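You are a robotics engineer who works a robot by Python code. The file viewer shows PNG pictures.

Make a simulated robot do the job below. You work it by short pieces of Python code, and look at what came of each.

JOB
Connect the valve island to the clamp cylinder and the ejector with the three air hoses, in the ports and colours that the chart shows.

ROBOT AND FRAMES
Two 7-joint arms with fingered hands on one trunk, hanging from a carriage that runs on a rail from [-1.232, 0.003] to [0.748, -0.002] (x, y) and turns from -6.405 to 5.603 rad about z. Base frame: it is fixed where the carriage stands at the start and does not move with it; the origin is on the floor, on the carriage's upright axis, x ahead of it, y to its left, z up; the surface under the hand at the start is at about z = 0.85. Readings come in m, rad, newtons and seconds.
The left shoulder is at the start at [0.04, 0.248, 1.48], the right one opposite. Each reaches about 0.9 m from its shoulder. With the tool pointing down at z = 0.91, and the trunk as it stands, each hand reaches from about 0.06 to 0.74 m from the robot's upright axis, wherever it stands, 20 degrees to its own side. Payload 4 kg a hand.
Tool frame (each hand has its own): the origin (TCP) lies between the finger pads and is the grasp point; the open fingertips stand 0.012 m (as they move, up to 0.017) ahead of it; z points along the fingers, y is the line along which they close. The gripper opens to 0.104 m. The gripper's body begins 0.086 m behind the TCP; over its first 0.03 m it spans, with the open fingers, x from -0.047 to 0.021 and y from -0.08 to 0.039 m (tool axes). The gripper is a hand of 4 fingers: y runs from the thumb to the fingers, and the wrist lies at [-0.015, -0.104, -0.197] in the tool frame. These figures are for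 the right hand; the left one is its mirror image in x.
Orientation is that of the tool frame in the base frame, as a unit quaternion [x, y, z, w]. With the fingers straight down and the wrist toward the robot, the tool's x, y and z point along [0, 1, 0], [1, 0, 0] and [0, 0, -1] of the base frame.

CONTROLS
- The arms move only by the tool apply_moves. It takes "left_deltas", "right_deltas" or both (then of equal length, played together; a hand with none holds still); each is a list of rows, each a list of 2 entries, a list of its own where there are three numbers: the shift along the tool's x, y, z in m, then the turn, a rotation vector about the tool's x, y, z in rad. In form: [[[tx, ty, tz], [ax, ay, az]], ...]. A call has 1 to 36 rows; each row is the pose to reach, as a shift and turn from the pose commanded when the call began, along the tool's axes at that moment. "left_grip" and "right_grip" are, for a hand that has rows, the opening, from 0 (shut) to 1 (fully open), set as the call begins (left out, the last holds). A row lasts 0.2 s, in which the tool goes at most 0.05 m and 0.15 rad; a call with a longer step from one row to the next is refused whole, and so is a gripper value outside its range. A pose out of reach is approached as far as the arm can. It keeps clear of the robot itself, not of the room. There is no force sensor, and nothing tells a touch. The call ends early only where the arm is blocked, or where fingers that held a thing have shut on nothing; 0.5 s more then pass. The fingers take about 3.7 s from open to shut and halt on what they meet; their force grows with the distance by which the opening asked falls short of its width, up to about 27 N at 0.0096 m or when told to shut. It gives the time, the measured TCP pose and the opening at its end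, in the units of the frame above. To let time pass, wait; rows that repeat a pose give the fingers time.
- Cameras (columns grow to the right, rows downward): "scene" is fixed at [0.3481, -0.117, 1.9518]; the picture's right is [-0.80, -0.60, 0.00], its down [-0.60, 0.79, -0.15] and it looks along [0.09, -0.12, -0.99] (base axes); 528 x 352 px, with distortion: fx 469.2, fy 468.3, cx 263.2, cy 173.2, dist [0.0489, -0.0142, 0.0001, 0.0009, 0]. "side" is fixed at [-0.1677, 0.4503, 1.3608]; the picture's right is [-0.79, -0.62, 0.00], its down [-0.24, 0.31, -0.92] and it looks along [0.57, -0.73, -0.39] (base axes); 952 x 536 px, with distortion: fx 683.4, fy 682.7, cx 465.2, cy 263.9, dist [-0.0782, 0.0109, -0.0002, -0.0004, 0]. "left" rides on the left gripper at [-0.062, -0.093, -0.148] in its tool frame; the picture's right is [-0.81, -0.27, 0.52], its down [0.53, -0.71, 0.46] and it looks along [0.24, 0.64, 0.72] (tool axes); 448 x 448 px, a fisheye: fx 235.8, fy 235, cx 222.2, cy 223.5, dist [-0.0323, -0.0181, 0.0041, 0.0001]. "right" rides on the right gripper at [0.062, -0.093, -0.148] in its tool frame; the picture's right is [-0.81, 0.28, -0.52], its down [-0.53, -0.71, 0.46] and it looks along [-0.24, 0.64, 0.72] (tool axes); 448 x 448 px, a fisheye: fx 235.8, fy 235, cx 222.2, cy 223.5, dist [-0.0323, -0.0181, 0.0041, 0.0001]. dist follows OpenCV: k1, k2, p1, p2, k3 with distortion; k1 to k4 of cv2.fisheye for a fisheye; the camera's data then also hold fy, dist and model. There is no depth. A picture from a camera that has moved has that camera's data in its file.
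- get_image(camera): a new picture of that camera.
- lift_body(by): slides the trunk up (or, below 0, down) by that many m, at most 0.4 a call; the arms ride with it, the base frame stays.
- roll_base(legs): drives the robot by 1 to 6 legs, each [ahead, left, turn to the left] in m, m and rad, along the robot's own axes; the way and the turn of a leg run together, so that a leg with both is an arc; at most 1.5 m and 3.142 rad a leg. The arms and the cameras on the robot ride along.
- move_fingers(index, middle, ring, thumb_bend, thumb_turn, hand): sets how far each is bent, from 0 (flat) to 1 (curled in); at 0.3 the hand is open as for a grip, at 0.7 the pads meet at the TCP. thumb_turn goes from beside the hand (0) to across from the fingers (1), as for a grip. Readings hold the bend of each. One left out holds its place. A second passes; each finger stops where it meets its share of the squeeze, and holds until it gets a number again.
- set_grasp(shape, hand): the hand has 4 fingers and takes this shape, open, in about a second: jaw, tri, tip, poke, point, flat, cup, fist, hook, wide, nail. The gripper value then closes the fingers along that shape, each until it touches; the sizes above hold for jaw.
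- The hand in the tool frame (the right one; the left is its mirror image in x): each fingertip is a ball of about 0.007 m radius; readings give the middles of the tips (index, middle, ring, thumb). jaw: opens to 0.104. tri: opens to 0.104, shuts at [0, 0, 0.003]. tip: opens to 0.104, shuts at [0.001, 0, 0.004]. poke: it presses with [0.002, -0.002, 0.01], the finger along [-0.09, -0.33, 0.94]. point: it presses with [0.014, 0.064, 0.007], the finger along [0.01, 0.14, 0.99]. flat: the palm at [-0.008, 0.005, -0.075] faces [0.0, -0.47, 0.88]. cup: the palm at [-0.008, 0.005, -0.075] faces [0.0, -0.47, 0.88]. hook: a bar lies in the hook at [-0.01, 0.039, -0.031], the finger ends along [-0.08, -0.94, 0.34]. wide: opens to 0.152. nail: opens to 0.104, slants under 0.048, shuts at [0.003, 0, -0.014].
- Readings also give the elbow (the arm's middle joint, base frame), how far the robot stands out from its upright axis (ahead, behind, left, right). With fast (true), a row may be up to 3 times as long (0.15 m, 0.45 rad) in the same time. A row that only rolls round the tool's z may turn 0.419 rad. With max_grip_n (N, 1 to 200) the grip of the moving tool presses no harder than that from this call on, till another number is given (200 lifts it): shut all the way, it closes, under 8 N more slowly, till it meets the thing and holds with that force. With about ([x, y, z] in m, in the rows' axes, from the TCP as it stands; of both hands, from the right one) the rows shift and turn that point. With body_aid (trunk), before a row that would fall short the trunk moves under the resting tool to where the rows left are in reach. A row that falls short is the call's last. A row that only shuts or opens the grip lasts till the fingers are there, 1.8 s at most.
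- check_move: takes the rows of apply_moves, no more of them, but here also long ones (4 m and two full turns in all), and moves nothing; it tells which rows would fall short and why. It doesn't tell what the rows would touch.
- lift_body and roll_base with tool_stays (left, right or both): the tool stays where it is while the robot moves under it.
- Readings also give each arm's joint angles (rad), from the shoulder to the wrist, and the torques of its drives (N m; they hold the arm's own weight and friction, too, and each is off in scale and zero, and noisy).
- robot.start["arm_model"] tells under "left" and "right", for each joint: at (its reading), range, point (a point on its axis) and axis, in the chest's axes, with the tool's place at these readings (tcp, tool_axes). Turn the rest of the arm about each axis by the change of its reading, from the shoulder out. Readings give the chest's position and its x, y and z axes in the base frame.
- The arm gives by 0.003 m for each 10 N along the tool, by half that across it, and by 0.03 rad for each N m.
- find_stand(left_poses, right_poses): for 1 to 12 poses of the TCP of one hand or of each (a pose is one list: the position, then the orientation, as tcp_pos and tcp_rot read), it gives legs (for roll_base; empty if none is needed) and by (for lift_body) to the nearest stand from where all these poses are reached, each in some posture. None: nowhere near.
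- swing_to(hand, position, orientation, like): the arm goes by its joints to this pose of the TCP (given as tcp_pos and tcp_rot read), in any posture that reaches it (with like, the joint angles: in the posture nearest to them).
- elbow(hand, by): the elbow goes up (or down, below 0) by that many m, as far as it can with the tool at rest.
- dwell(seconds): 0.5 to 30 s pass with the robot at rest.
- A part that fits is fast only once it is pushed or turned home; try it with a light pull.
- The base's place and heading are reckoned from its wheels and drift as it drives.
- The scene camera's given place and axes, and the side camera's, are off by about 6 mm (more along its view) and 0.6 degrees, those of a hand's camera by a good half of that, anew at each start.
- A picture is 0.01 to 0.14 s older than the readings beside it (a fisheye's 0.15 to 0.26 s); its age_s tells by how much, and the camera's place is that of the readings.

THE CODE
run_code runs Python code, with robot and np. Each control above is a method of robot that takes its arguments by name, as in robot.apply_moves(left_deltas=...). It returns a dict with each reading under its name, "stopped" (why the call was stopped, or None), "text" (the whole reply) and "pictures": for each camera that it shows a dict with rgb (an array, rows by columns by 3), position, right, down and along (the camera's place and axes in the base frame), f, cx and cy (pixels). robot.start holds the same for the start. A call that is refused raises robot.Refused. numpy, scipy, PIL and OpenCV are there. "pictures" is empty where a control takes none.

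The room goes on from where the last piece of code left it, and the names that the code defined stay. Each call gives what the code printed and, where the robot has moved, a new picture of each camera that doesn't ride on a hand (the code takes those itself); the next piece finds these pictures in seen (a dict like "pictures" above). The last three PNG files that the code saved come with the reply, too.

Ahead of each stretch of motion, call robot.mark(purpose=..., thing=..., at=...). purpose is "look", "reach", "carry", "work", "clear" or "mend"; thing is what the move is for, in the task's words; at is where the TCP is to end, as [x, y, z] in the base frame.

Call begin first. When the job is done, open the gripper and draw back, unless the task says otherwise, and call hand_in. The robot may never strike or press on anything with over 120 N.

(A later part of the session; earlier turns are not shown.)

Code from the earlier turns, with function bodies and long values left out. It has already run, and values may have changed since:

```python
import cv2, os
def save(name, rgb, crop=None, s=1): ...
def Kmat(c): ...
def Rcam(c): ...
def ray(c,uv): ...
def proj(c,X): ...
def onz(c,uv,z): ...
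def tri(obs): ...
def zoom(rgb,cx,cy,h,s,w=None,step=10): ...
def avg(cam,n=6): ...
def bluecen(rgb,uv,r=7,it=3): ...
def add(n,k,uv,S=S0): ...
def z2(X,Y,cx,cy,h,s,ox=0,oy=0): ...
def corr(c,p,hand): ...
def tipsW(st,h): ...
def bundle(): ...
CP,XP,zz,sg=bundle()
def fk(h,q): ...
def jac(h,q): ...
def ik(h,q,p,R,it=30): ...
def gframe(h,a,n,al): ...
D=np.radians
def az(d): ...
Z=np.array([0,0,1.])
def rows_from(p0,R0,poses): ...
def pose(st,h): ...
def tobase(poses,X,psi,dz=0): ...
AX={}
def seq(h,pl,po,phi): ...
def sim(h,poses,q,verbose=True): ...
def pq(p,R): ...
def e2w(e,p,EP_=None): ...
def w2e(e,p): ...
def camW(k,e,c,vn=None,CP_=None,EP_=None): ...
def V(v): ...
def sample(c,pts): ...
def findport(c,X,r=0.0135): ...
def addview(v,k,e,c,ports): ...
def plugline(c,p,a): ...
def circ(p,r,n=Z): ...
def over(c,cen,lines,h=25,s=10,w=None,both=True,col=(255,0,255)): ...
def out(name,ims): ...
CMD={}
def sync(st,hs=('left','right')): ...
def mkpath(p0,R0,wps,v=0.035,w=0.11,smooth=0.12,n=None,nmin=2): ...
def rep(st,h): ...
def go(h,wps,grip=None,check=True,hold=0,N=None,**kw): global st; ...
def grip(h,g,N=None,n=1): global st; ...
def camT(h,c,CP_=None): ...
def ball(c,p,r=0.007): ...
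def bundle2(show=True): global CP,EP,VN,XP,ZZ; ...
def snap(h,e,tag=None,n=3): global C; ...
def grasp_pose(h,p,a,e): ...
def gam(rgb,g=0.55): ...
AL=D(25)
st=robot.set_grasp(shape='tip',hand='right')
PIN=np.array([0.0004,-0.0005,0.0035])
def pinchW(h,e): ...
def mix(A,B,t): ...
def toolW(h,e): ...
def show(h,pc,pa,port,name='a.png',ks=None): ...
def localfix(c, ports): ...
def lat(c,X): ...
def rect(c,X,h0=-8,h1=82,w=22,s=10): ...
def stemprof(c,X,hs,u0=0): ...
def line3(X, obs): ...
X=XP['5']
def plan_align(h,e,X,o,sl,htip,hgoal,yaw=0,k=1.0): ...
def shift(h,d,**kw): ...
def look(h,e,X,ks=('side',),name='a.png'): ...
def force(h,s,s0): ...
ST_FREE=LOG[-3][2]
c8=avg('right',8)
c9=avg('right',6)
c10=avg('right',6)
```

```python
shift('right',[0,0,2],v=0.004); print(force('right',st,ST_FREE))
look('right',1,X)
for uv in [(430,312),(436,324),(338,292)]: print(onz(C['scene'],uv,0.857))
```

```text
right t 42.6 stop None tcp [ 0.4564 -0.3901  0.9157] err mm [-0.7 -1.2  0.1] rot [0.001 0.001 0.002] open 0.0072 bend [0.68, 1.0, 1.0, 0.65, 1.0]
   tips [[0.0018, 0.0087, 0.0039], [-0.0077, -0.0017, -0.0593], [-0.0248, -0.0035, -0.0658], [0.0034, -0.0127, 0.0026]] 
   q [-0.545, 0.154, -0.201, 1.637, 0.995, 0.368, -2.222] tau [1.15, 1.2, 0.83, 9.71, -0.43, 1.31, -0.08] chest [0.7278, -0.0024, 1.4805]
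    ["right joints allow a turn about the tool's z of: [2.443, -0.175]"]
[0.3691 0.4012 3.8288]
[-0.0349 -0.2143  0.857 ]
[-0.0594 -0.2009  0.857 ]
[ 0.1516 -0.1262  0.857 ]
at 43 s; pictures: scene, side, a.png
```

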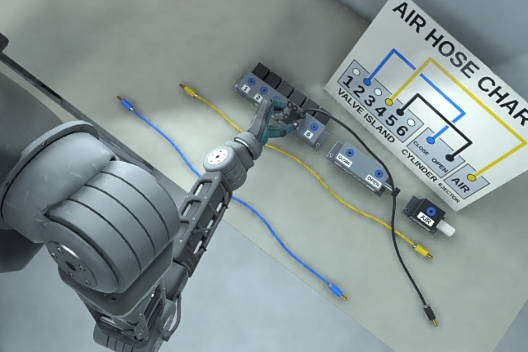

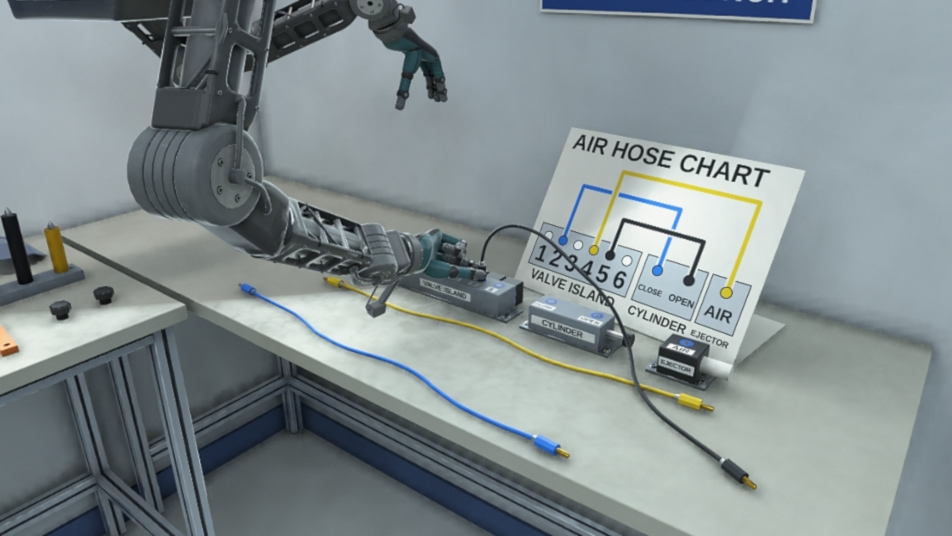

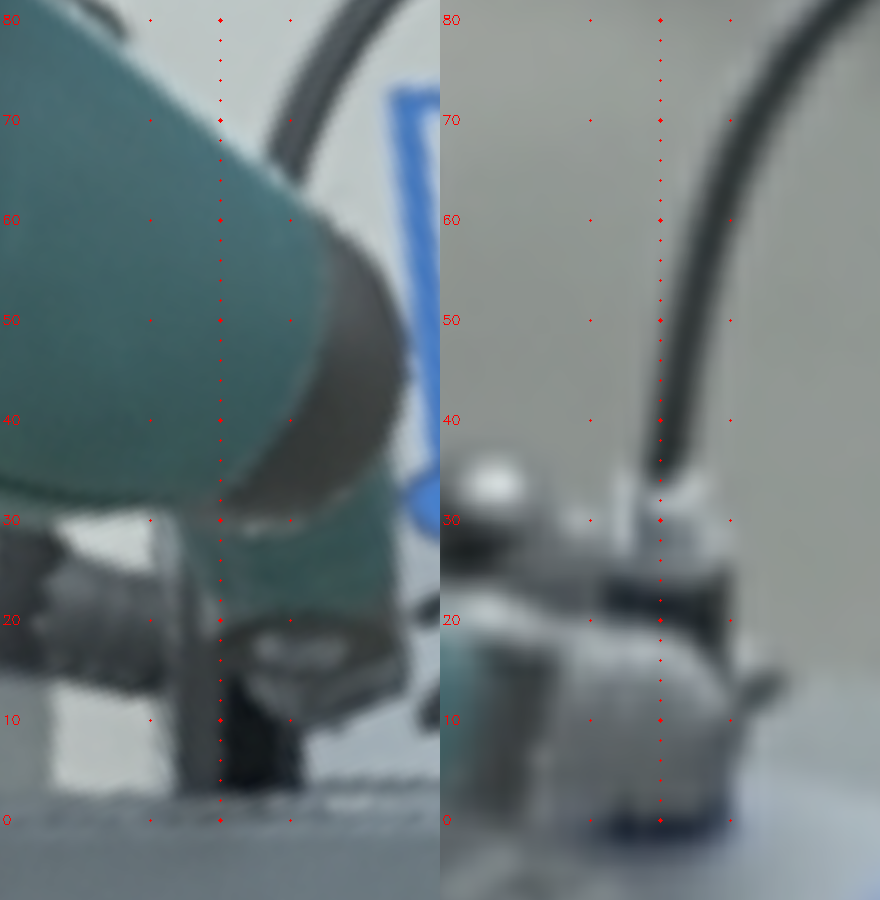

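```python
def pinch_pose(h,p,a,e,s=-0.0035):
    R=gframe(h,a,-Z,AL); pin=PIN*[1 if h=='right' else -1,1,1]
    return w2e(e,p)+s*a+0.0012*Z-R@pin,R
AL=D(27)
a=AX['pY1']; pg,Rg=pinch_pose('right',XP['pY1'],a,1); p0,R0=CMD['right']
wp1=[(p0+0.035*az(47)+0.02*Z,R0)]
wp2=[(np.array([0.60,-0.32,0.965]),mix(R0,Rg,0.55)),(pg+0.035*Z-0.008*a,Rg),(pg+0.022*Z-0.005*a,Rg)]
Ri=gframe('right',-Z,-az(42),AL-D(5))
print(robot.check_move(right_deltas=rows_from(p0,R0,wp1+wp2+[(pg,Rg),(pg+0.04*Z,Rg),(XP['4']+0.07*Z,Ri),(XP['4']+0.01*Z,Ri)]))['text'])
robot.mark(purpose="clear",thing="black hose plug in port 5",at=[float(x) for x in wp1[0][0]])
grip('right',0.21)
robot.mark(purpose="reach",thing="yellow air hose, valve island end",at=[float(x) for x in pg])
go('right',wp1+wp2)
snap('right',1)
def showpick(h,e,p,a,ks=None):
    TW=np.array([e2w(e,x)[0] for x in tipsW(st,h)]); print('tips s,lat,z',((TW-p)@np.array([a,np.cross(Z,a),Z]).T)[[0,3]]*1000)
    out('a.png',[over(C[k],p,[ball(C[k],t) for t in TW[[0,3]]]+plugline(C[k],p,a),hh,s,w=hh*4//3) for k,hh,s in (ks or [(h,40,6),('side',24,10)])])
showpick('right',1,XP['pY1'],a)
```

```text
every row is in reach
right fingertips at the last pose, as now bent (base frame): [[0.493, -0.402, 0.904], [0.526, -0.357, 0.936], [0.525, -0.356, 0.954], [0.479, -0.385, 0.902]]
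right t 43.9 stop None tcp [ 0.4573 -0.39    0.916 ] err mm [ 0.2 -1.1  0.4] rot [-0.    -0.003  0.001] open 0.0223 bend [0.61, 0.94, 0.95, 0.61, 1.0]
   tips [[0.0003, 0.018, 0.0046], [-0.0078, -0.0038, -0.0479], [-0.0254, -0.0069, -0.0558], [0.0012, -0.0194, 0.0032]] 
   q [-0.546, 0.155, -0.204, 1.639, 0.995, 0.374, -2.217] tau [-0.39, 1.36, 1.06, 7.09, -0.1, 0.63, -0.05] chest [0.7278, -0.0025, 1.4805]
    ["right joints allow a turn about the tool's z of: [2.443, -0.175]"]
right t 50.4 stop None tcp [ 0.7012 -0.2968  0.8843] err mm [ 2.  -0.6  0.9] rot [0.    0.003 0.002] open 0.0223 bend [0.61, 0.93, 0.95, 0.61, 1.0]
   tips [[0.0003, 0.018, 0.0046], [-0.0072, -0.0043, -0.0468], [-0.0247, -0.0067, -0.0545], [0.0012, -0.0194, 0.0032]] 
   q [-0.03, 0.628, -1.117, 1.805, 2.733, 0.628, -1.484] tau [3.44, 1.94, 2.83, 7.66, -0.3, -0.41, -0.17] chest [0.7278, -0.0025, 1.4804]
    ["right joints allow a turn about the tool's z of: [1.92, -5.585]"]
tips s,lat,z [[ -6.1391 -19.2017  23.0876]
 [ -6.0214  18.1979  24.7565]]
at 50 s; pictures: scene, side, a.png
```

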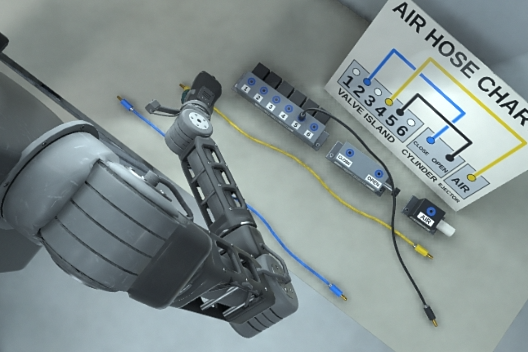

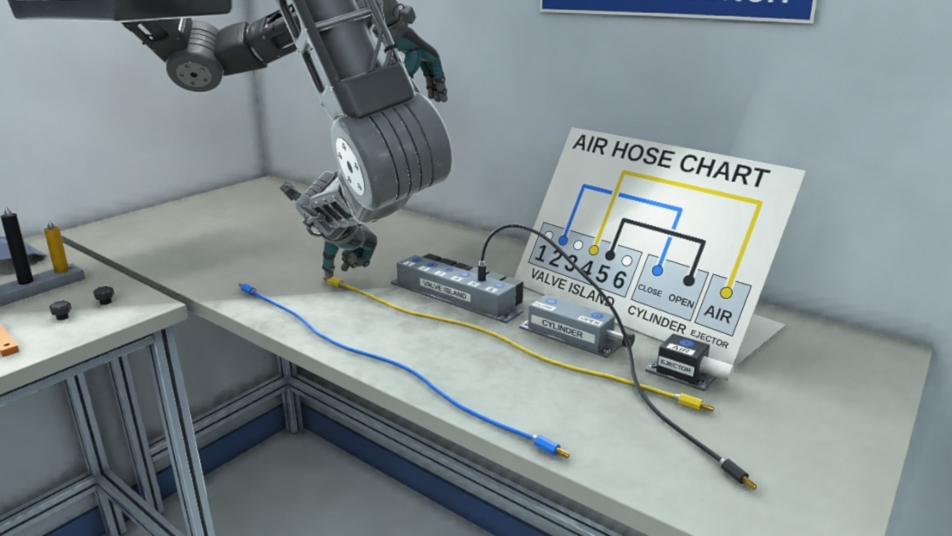

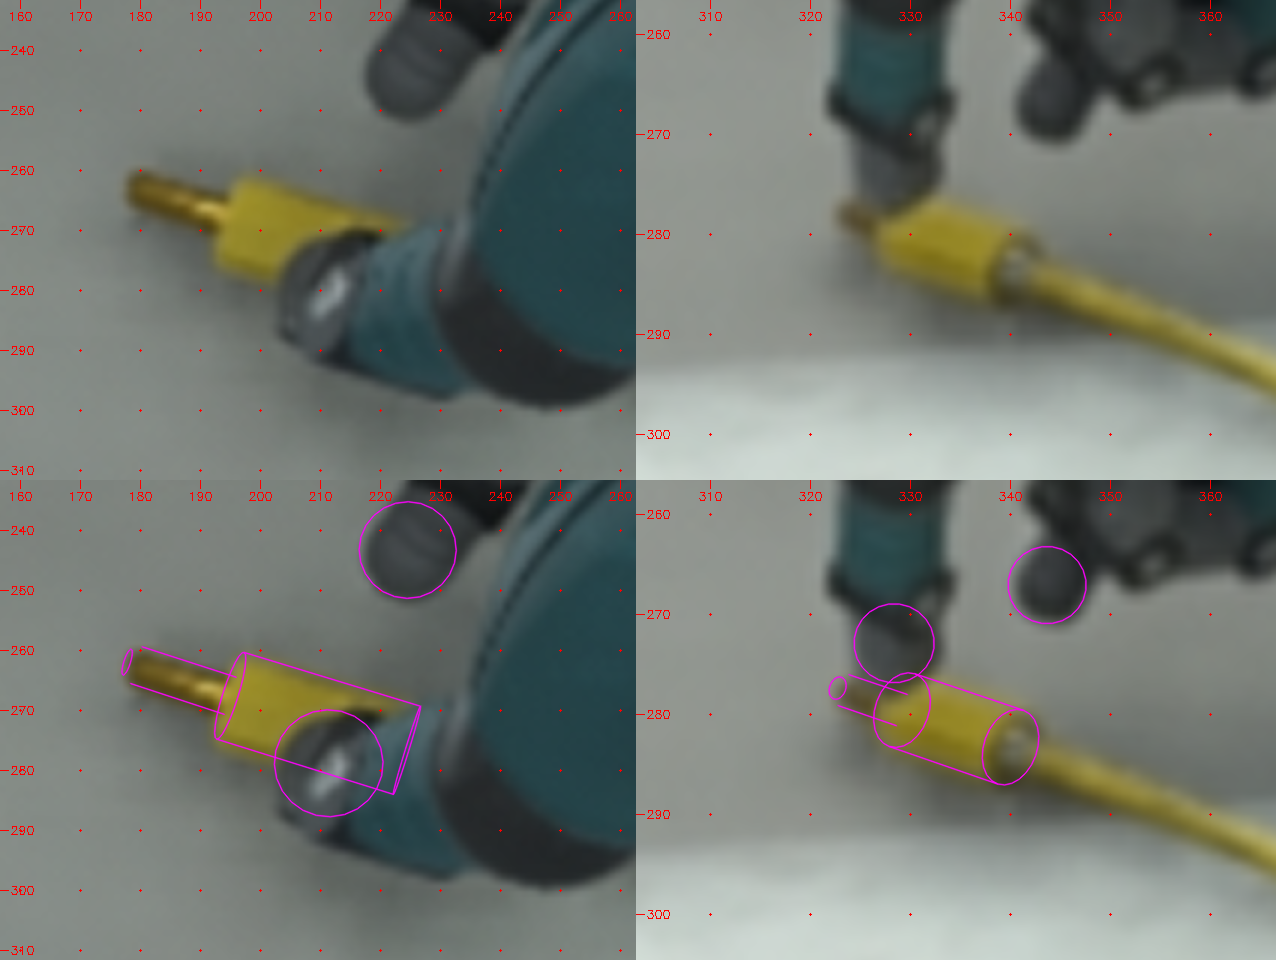

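```python
def descend(h,e,p,a,s=-0.004,dz=0.0010):
    d=p+s*a+dz*Z-pinchW(h,e); print('d',d*1000); p0,R0=CMD[h]
    go(h,[(p0+d,R0)],v=0.008)
    grip(h,0,N=20)
    snap(h,e)
descend('right',1,XP['pY1']+[0,0.0005,0],a)
showpick('right',1,XP['pY1'],a)
```

```text
d [  2.0636   1.0665 -22.922 ]
right t 51.8 stop None tcp [ 0.7024 -0.2979  0.8626] err mm [ 1.1 -2.8  2.1] rot [0.    0.003 0.002] open 0.0224 bend [0.61, 0.93, 0.95, 0.61, 1.0]
   tips [[0.0003, 0.018, 0.0046], [-0.0072, -0.0043, -0.0468], [-0.0247, -0.0067, -0.0545], [0.0012, -0.0194, 0.0032]] 
   q [-0.033, 0.592, -1.114, 1.721, 2.691, 0.578, -1.454] tau [3.38, 3.09, 2.4, 6.53, -0.12, -0.08, -0.21] chest [0.7278, -0.0026, 1.4804]
    ["right joints allow a turn about the tool's z of: [1.92, -5.585]"]
right t 53.3 stop None tcp [ 0.7023 -0.2975  0.8622] err mm [ 1.  -2.4  1.7] rot [0.    0.005 0.002] open 0.007 bend [0.67, 0.97, 0.99, 0.66, 1.0]
   tips [[0.0012, 0.0094, 0.0039], [-0.0083, -0.0032, -0.0534], [-0.0246, -0.007, -0.0605], [0.0019, -0.0128, 0.0036]] 
   q [-0.035, 0.592, -1.114, 1.721, 2.69, 0.578, -1.454] tau [3.05, 2.24, 2.81, 5.88, -0.32, -0.14, -0.12] chest [0.7278, -0.0025, 1.4804]
    ["right joints allow a turn about the tool's z of: [1.92, -5.585]"]
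tips s,lat,z [[ -4.5924 -11.3356   2.0157]
 [ -4.134   10.8648   2.607 ]]
at 53 s; pictures: scene, side, a.png
```

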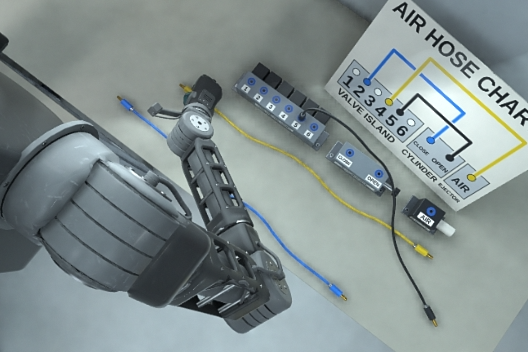

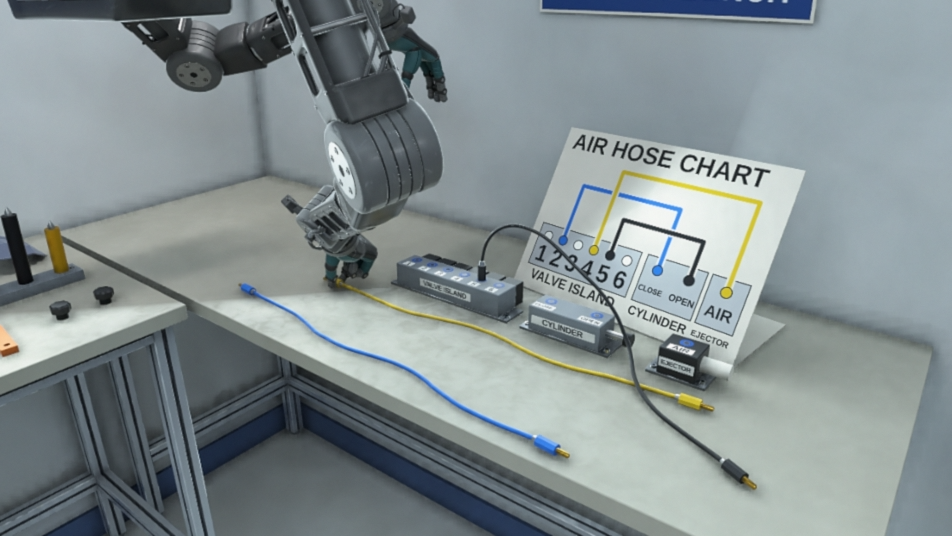

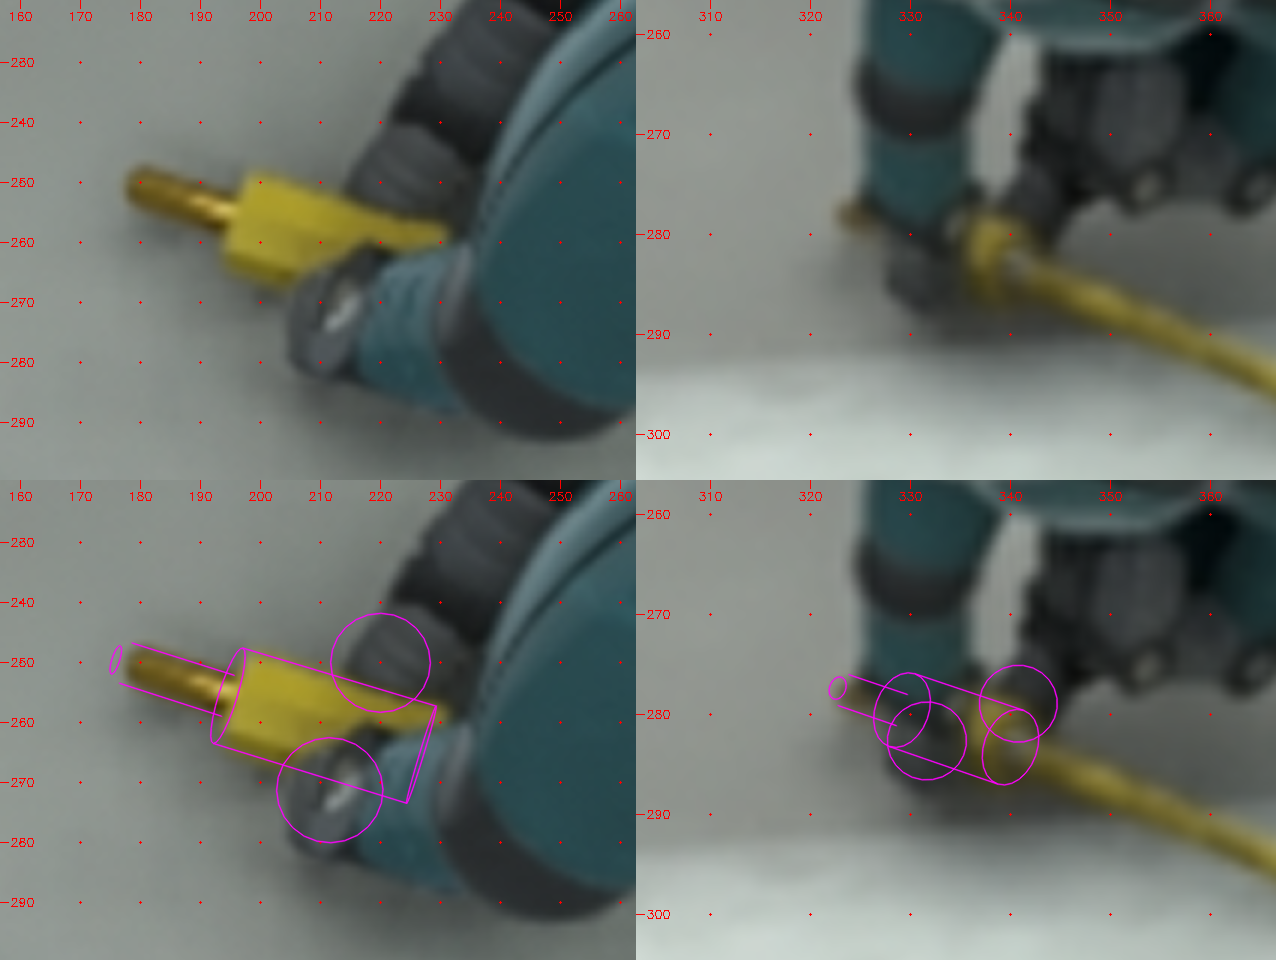

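```python
X=XP['4']
robot.mark(purpose="carry",thing="yellow air hose to valve island port 4",at=[0.493,-0.390,0.916])
Ri=gframe('right',-Z,-az(45),D(22)); p0,R0=CMD['right']; tT=np.array([0.0340,0,0.0180]); pt=w2e(1,X)
go('right',[(p0+[-0.003,0,0.035],R0),(np.array([0.61,-0.32,0.97]),mix(R0,Ri,0.55)),(pt+0.042*Z+[0.015,0.012,0]-Ri@tT,Ri),(pt+0.013*Z-Ri@tT+[0,0.001,0],Ri)])
snap('right',1); cr=localfix(C['right'],['2','3','4'])
print(stemprof(cr,X,range(12,32,2)).T); print(stemprof(C['side'],X,range(12,32,2)).T)
out('a.png',[rect(cr,X),rect(C['side'],X),cv2.resize(C['right']['rgb'],(900,900))])
```

```text
right t 57.8 stop None tcp [ 0.492  -0.3933  0.9453] err mm [-0.  -3.3 -1.4] rot [-0.001 -0.002  0.001] open 0.0061 bend [0.66, 1.0, 1.0, 0.67, 1.0]
   tips [[0.0014, 0.0111, 0.0047], [-0.0084, -0.0019, -0.0589], [-0.0248, -0.0032, -0.0659], [0.0019, -0.0128, 0.0036]] 
   q [0.215, 0.789, -1.431, 1.773, 2.107, 1.257, -2.429] tau [6.07, 4.94, 4.26, 5.82, -0.59, 0.45, -0.08] chest [0.7279, -0.0025, 1.4809]
    ["right joints allow a turn about the tool's z of: [5.76, -0.524]"]
fix [ 1.49  0.58 -0.79 -0.25  0.28  0.05] res px [-0.   -0.08  0.2  -0.03 -0.14  0.16]
[[12.     14.     16.     18.     20.     22.     24.     26.     28.     30.    ]
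 [-1.5677  1.4061  1.3819  1.2252  1.1502  1.0975  1.0539  0.9383  0.7404  0.6276]
 [ 2.1226 29.3467 60.8757 67.9209 75.7088 84.2849 88.9213 87.6948 91.3532 86.1328]]
[[12.     14.     16.     18.     20.     22.     24.     26.     28.     30.    ]
 [ 3.7499  3.3908  3.315   3.378   3.433   3.3779  3.2172  3.102   3.2745  3.5192]
 [20.518  32.343  40.6679 42.6628 41.6258 42.4343 44.8701 49.8154 54.2607 50.1023]]
at 58 s; pictures: scene, side, a.png
```

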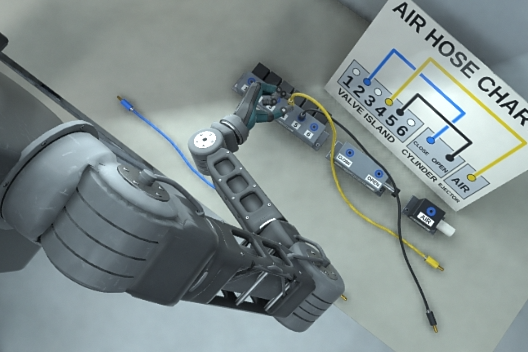

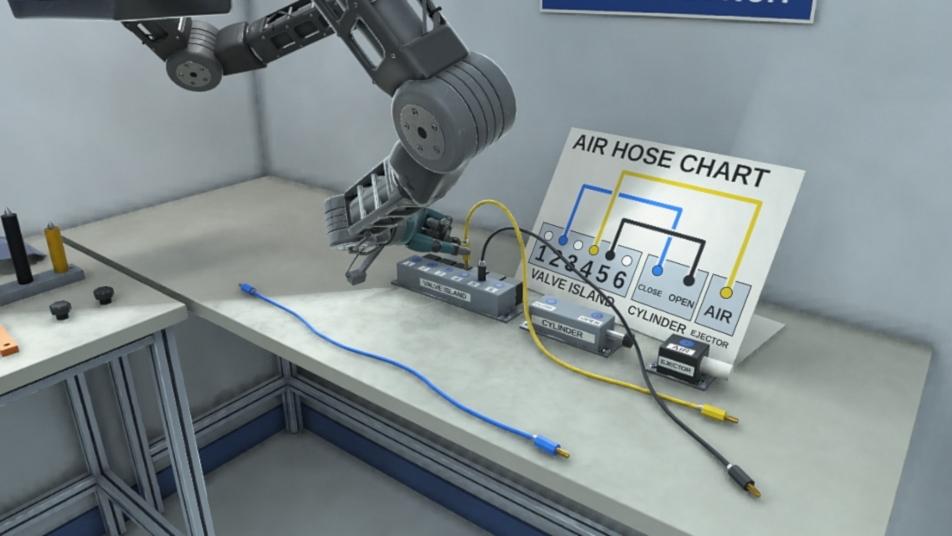

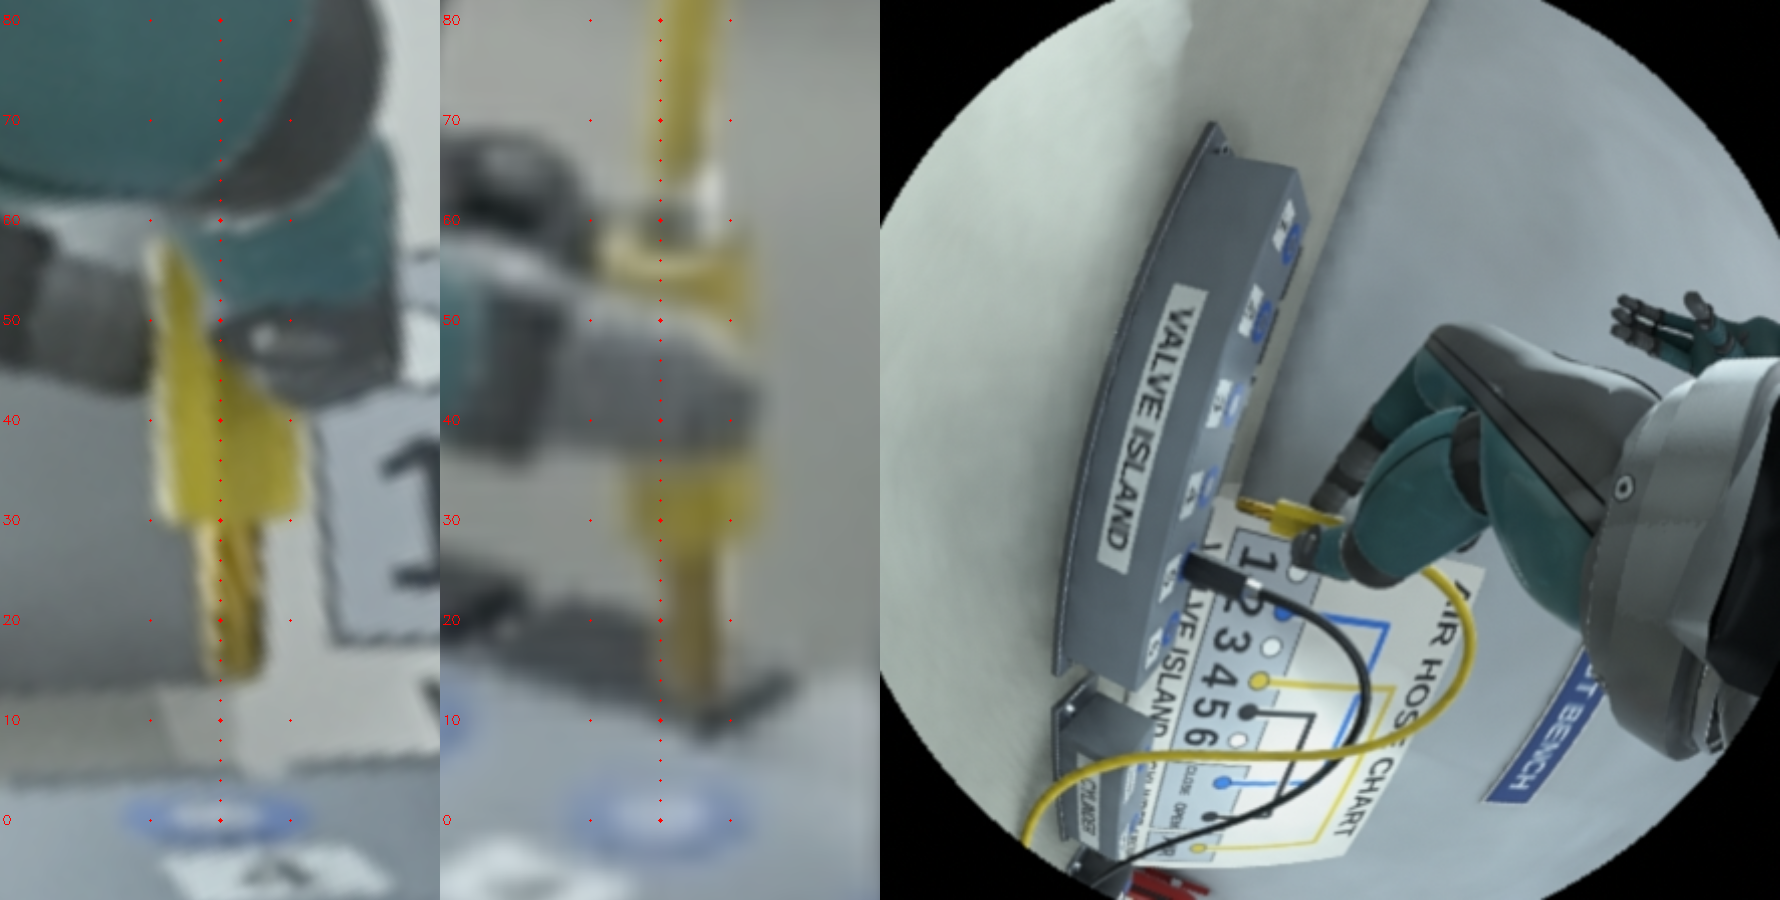

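```python
o,sl=line3(X,[(cr,1.4,15,.2),(cr,0.85,30,.2),(cr,0.1,56,.5),(C['side'],3.4,15,.3),(C['side'],3.2,28,.3),(C['side'],1.7,62,.5)]); print(o,sl)
pn,Rn=plan_align('right',1,X,o,sl,12.8,3)
go('right',[(pn,Rn)],v=0.006); ST_FREE=st
snap('right',1); cr=localfix(C['right'],['2','3','4'])
print(stemprof(cr,X,range(4,22,2)).T); print(stemprof(C['side'],X,range(4,22,2)).T)
out('a.png',[rect(cr,X),rect(C['side'],X)])
```

```text
[-2.7553 -3.0604] [0.0375 0.0106]
tip off [-2.2758 -2.925  12.8   ] tilt [ 0.6057 -2.1448  0.    ] tip in tool [ 0.0321 -0.0012  0.0195] axis in tool [ 0.9136 -0.0212  0.406 ]
right t 59.1 stop None tcp [ 0.4931 -0.3883  0.9386] err mm [ 0.2 -0.8  1.5] rot [ 0.    -0.001  0.   ] open 0.0061 bend [0.66, 1.0, 1.0, 0.67, 1.0]
   tips [[0.0014, 0.0111, 0.0047], [-0.0084, -0.0019, -0.0589], [-0.0248, -0.0032, -0.0659], [0.0019, -0.0128, 0.0036]] 
   q [0.208, 0.789, -1.429, 1.761, 2.107, 1.236, -2.384] tau [6.07, 5.51, 4.04, 6.03, -0.61, 0.43, -0.12] chest [0.7278, -0.0026, 1.4809]
    ["right joints allow a turn about the tool's z of: [5.76, -0.524]"]
fix [ 0.67 -0.98 -0.96  0.28  0.19 -0.04] res px [-0.05 -0.04  0.13 -0.28 -0.04  0.29]
[[ 4.      6.      8.     10.     12.     14.     16.     18.     20.    ]
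 [ 1.0387  1.0226  0.9926  0.8809  0.7841  0.8052  0.7939  0.7034  0.6   ]
 [17.5412 41.739  51.6181 58.5029 62.0001 65.3728 73.0451 84.4229 80.8225]]
[[ 4.      6.      8.     10.     12.     14.     16.     18.     20.    ]
 [ 0.5092  0.7263  0.9937  0.8556  0.5493  0.3699  0.3336  0.4203  0.5458]
 [26.812  29.738  32.1217 35.29   38.7103 45.1709 54.1536 61.568  61.1763]]
at 59 s; pictures: scene, side, a.png
```

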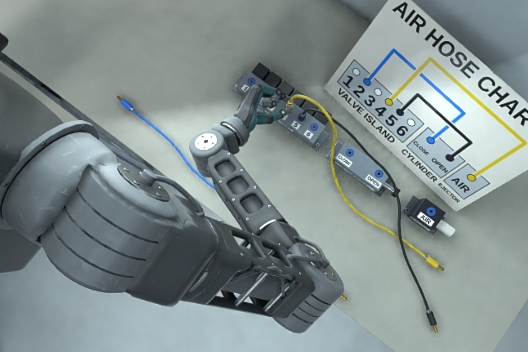

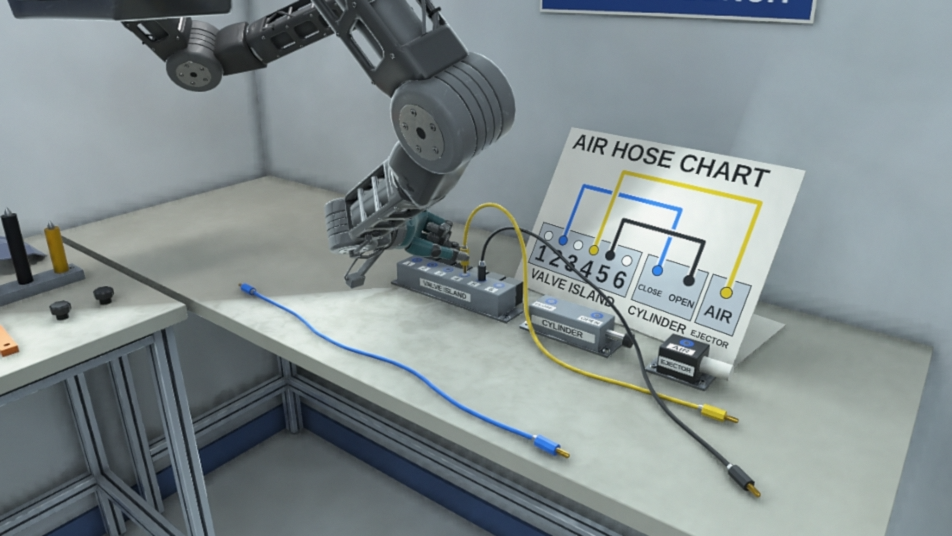

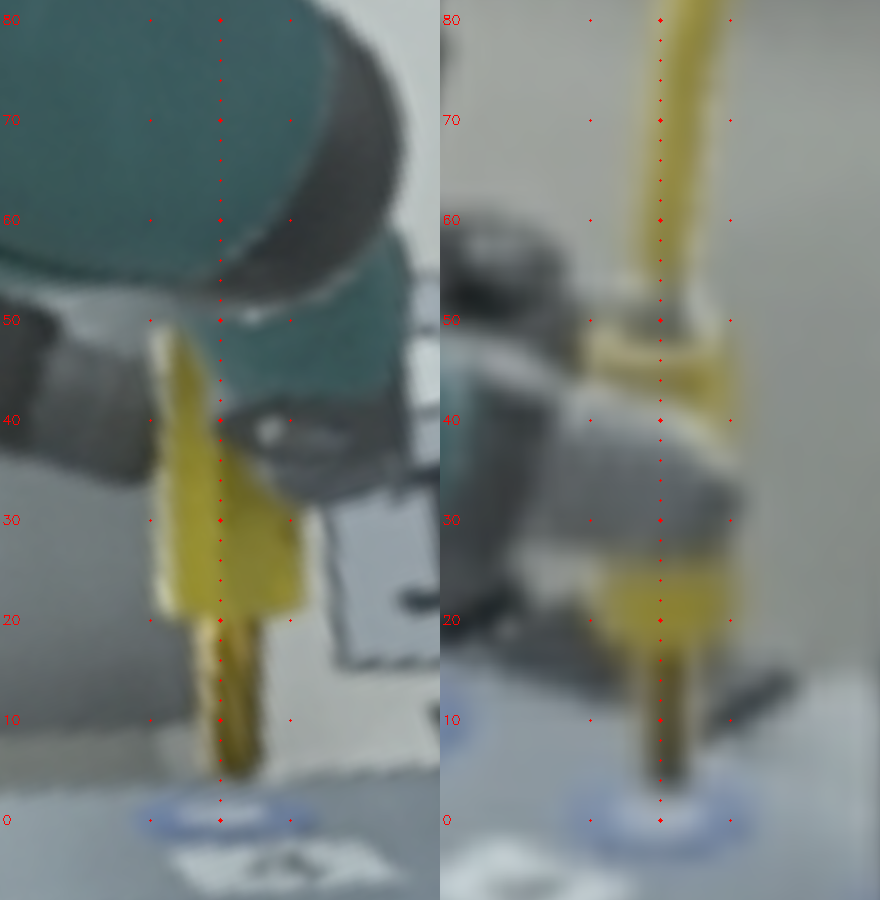

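```python
p,R=CMD['right']
go('right',[(p+np.array([0.9,0,-2])/1000,R),(p+np.array([0.9,0,-11])/1000,R)],v=0.003)
print(force('right',st,ST_FREE))
look('right',1,X)
```

```text
right t 60.7 stop None tcp [ 0.4942 -0.3875  0.9285] err mm [0.4 0.  2.4] rot [-0.003 -0.001 -0.001] open 0.0065 bend [0.66, 1.0, 1.0, 0.67, 1.0]
   tips [[0.0012, 0.0101, 0.0039], [-0.0084, -0.0019, -0.0589], [-0.0248, -0.0032, -0.0659], [0.0019, -0.0128, 0.0036]] 
   q [0.223, 0.768, -1.457, 1.721, 2.105, 1.243, -2.358] tau [4.8, 4.89, 3.26, 4.73, -0.25, 0.22, 0.05] chest [0.7278, -0.0026, 1.4806]
    ["right joints allow a turn about the tool's z of: [5.76, -0.698]"]
[-0.0657 -0.3279 -3.2171]
at 61 s; pictures: scene, side, a.png
```

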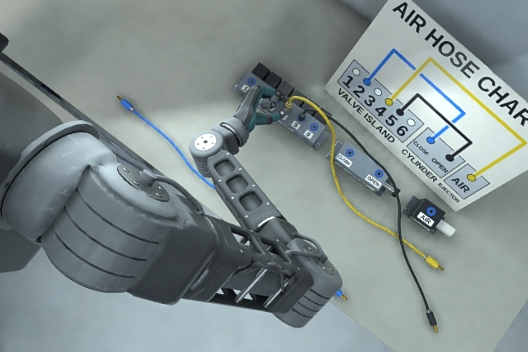

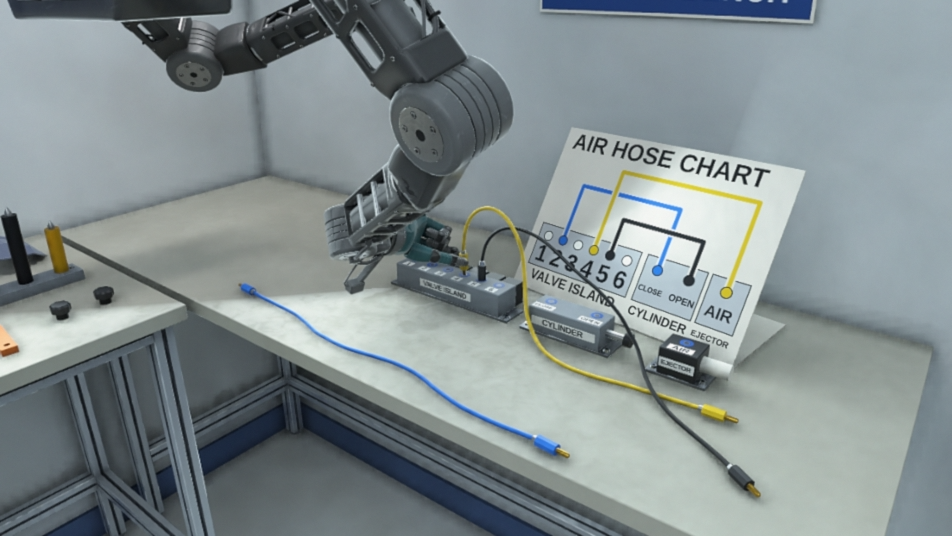

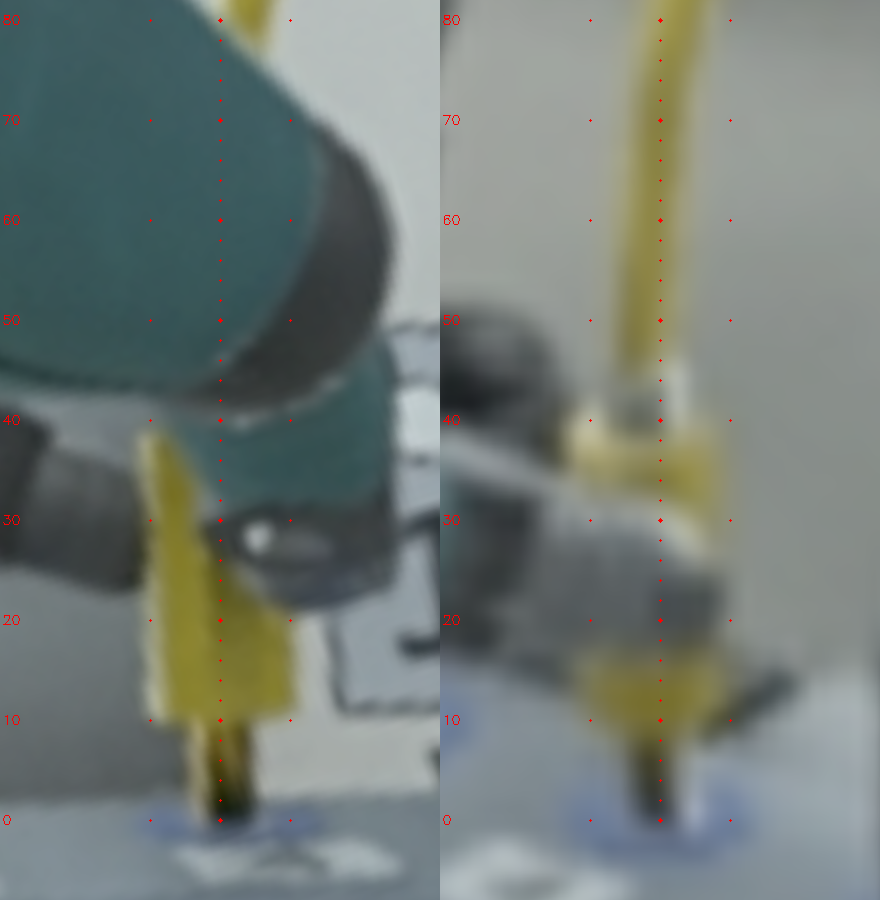

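```python
robot.mark(purpose="work",thing="press yellow hose plug home in port 4",at=[float(x) for x in CMD['right'][0]-0.012*Z])
shift('right',[-0.5,-0.6,-18.5],v=0.003,grip=0,N=200); print(force('right',st,ST_FREE))
look('right',1,X)
```

```text
right t 62.8 stop None tcp [ 0.4934 -0.3897  0.9141] err mm [ 0.1 -1.6  6.5] rot [-0.014 -0.002 -0.003] open 0.0056 bend [0.66, 1.0, 1.0, 0.66, 1.0]
   tips [[0.0012, 0.0101, 0.0039], [-0.0084, -0.0019, -0.0589], [-0.0248, -0.0032, -0.0659], [-0.0049, -0.0107, 0.0014]] 
   q [0.216, 0.735, -1.457, 1.656, 2.075, 1.236, -2.32] tau [0.84, 4.25, 0.71, 1.21, 2.0, -1.8, 0.38] chest [0.7274, -0.0026, 1.4807]
    ["right joints allow a turn about the tool's z of: [5.76, -0.698]"]
[  0.7823  -3.4436 -18.8333]
at 63 s; pictures: scene, side, a.png
```

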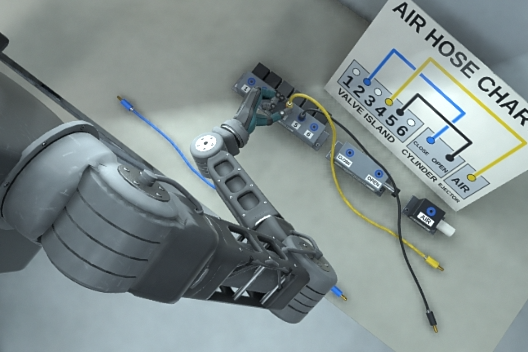

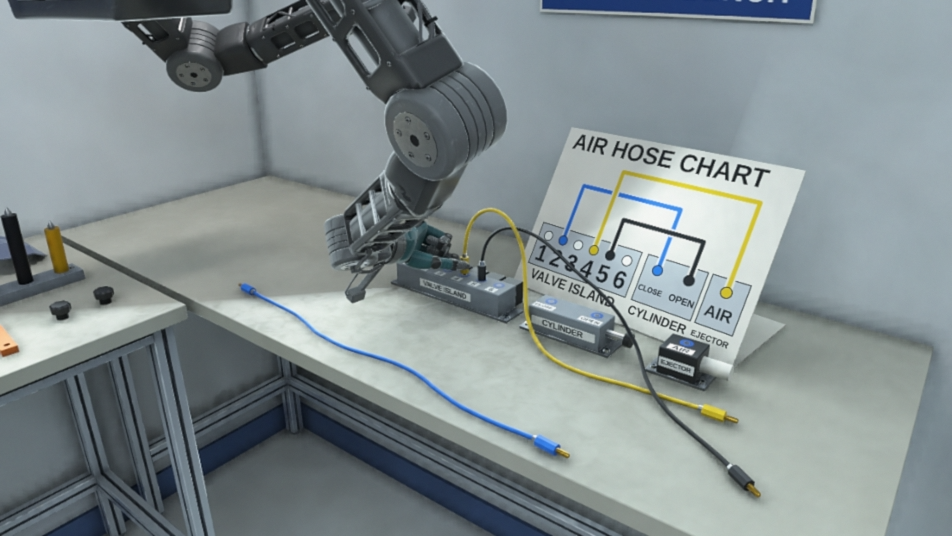

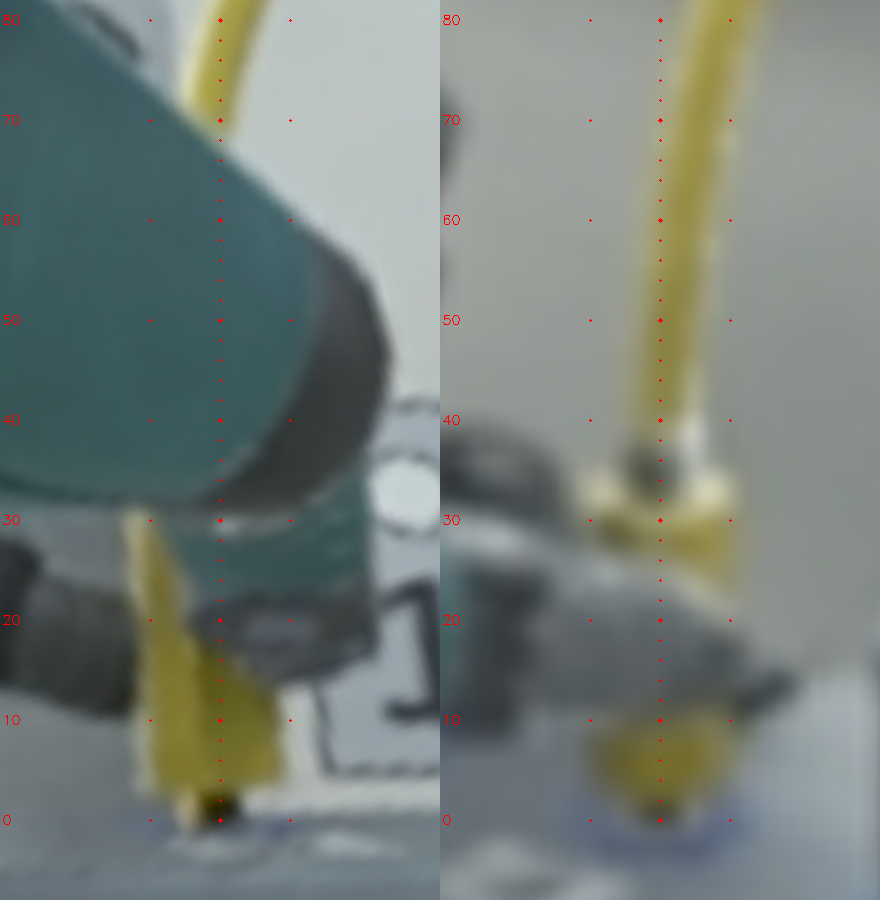

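```python
shift('right',[-0.5,0.6,-4],v=0.002,hold=1); print(force('right',st,ST_FREE))
look('right',1,X)
```

```text
right t 63.9 stop None tcp [ 0.4939 -0.3898  0.9119] err mm [ 1.1 -2.3  8.3] rot [-0.017 -0.002 -0.004] open 0.0055 bend [0.66, 1.0, 1.0, 0.66, 1.0]
   tips [[0.0012, 0.0101, 0.0039], [-0.0084, -0.0019, -0.0589], [-0.0248, -0.0032, -0.0659], [-0.0077, -0.0107, 0.0025]] 
   q [0.215, 0.73, -1.459, 1.641, 2.065, 1.234, -2.307] tau [0.08, 5.8, 0.08, -0.58, 2.83, -1.86, 0.42] chest [0.7276, -0.0027, 1.4807]
    ["right joints allow a turn about the tool's z of: [5.76, -0.698]"]
[ -1.5046  -3.7535 -22.7975]
at 64 s; pictures: scene, side, a.png
```

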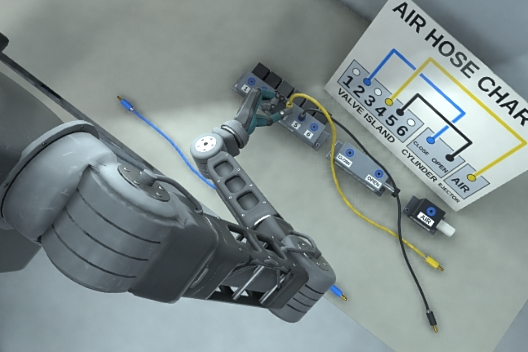

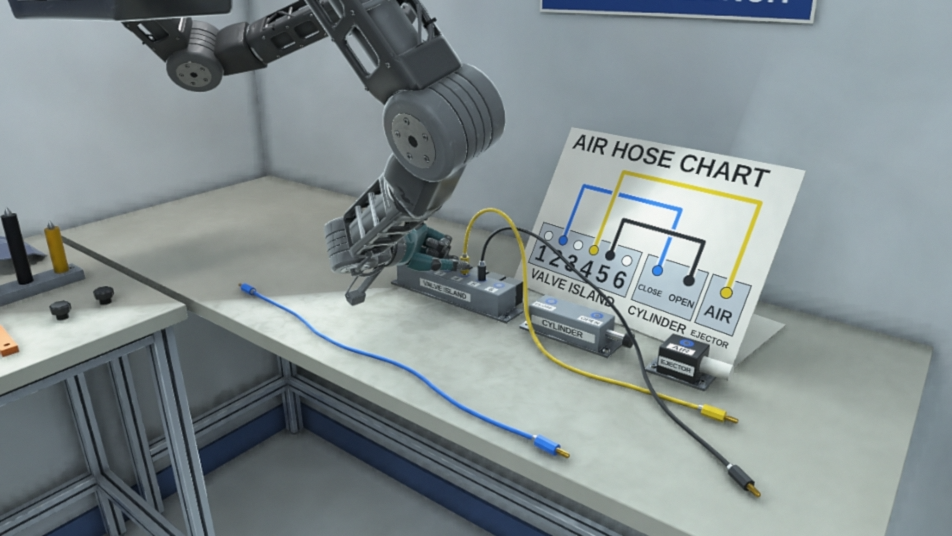

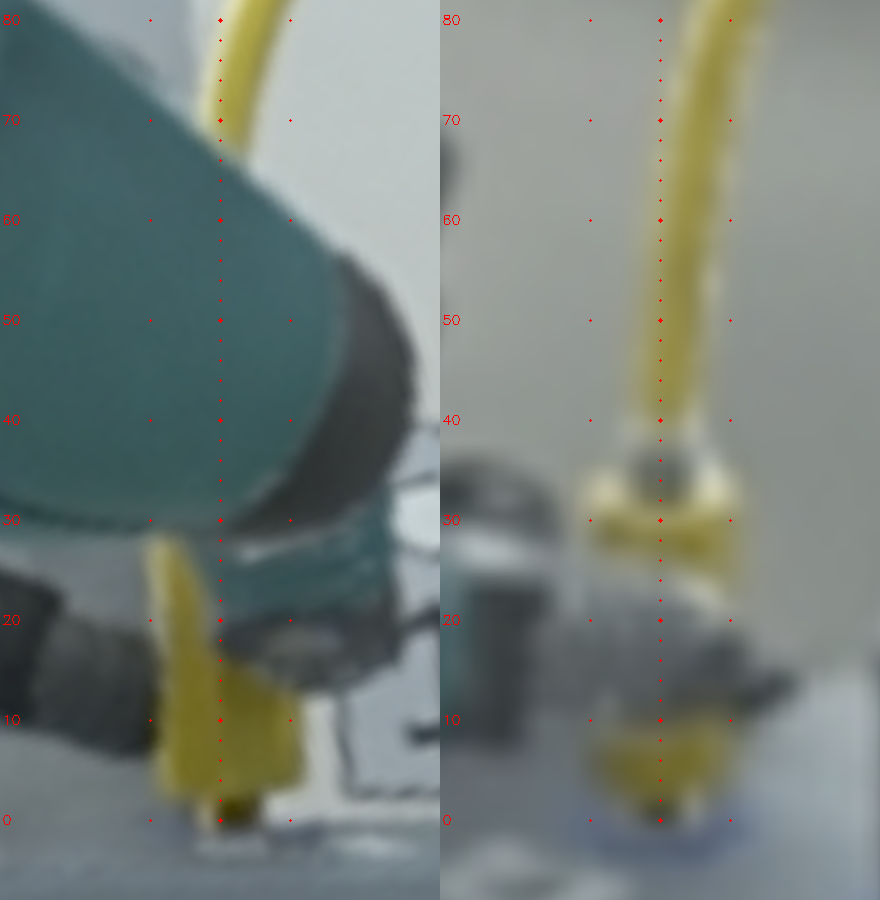

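```python
shift('right',[-1.0,1.8,-2],v=0.0015,hold=1); print(force('right',st,ST_FREE))
look('right',1,X)
```

```text
right t 65.0 stop None tcp [ 0.4944 -0.3891  0.9092] err mm [ 2.6 -3.4  7.6] rot [-0.017 -0.005 -0.   ] open 0.0055 bend [0.66, 1.0, 1.0, 0.66, 1.0]
   tips [[0.002, 0.0113, 0.0043], [-0.0084, -0.0019, -0.0589], [-0.0248, -0.0032, -0.0659], [-0.0077, -0.0107, 0.0025]] 
   q [0.213, 0.73, -1.459, 1.637, 2.063, 1.232, -2.302] tau [-0.24, 6.94, 0.22, 0.33, 2.68, -1.44, 0.34] chest [0.7277, -0.0029, 1.4806]
    ["right joints allow a turn about the tool's z of: [5.76, -0.698]"]
[ -2.2502  -1.4155 -19.7786]
at 65 s; pictures: scene, side, a.png
```

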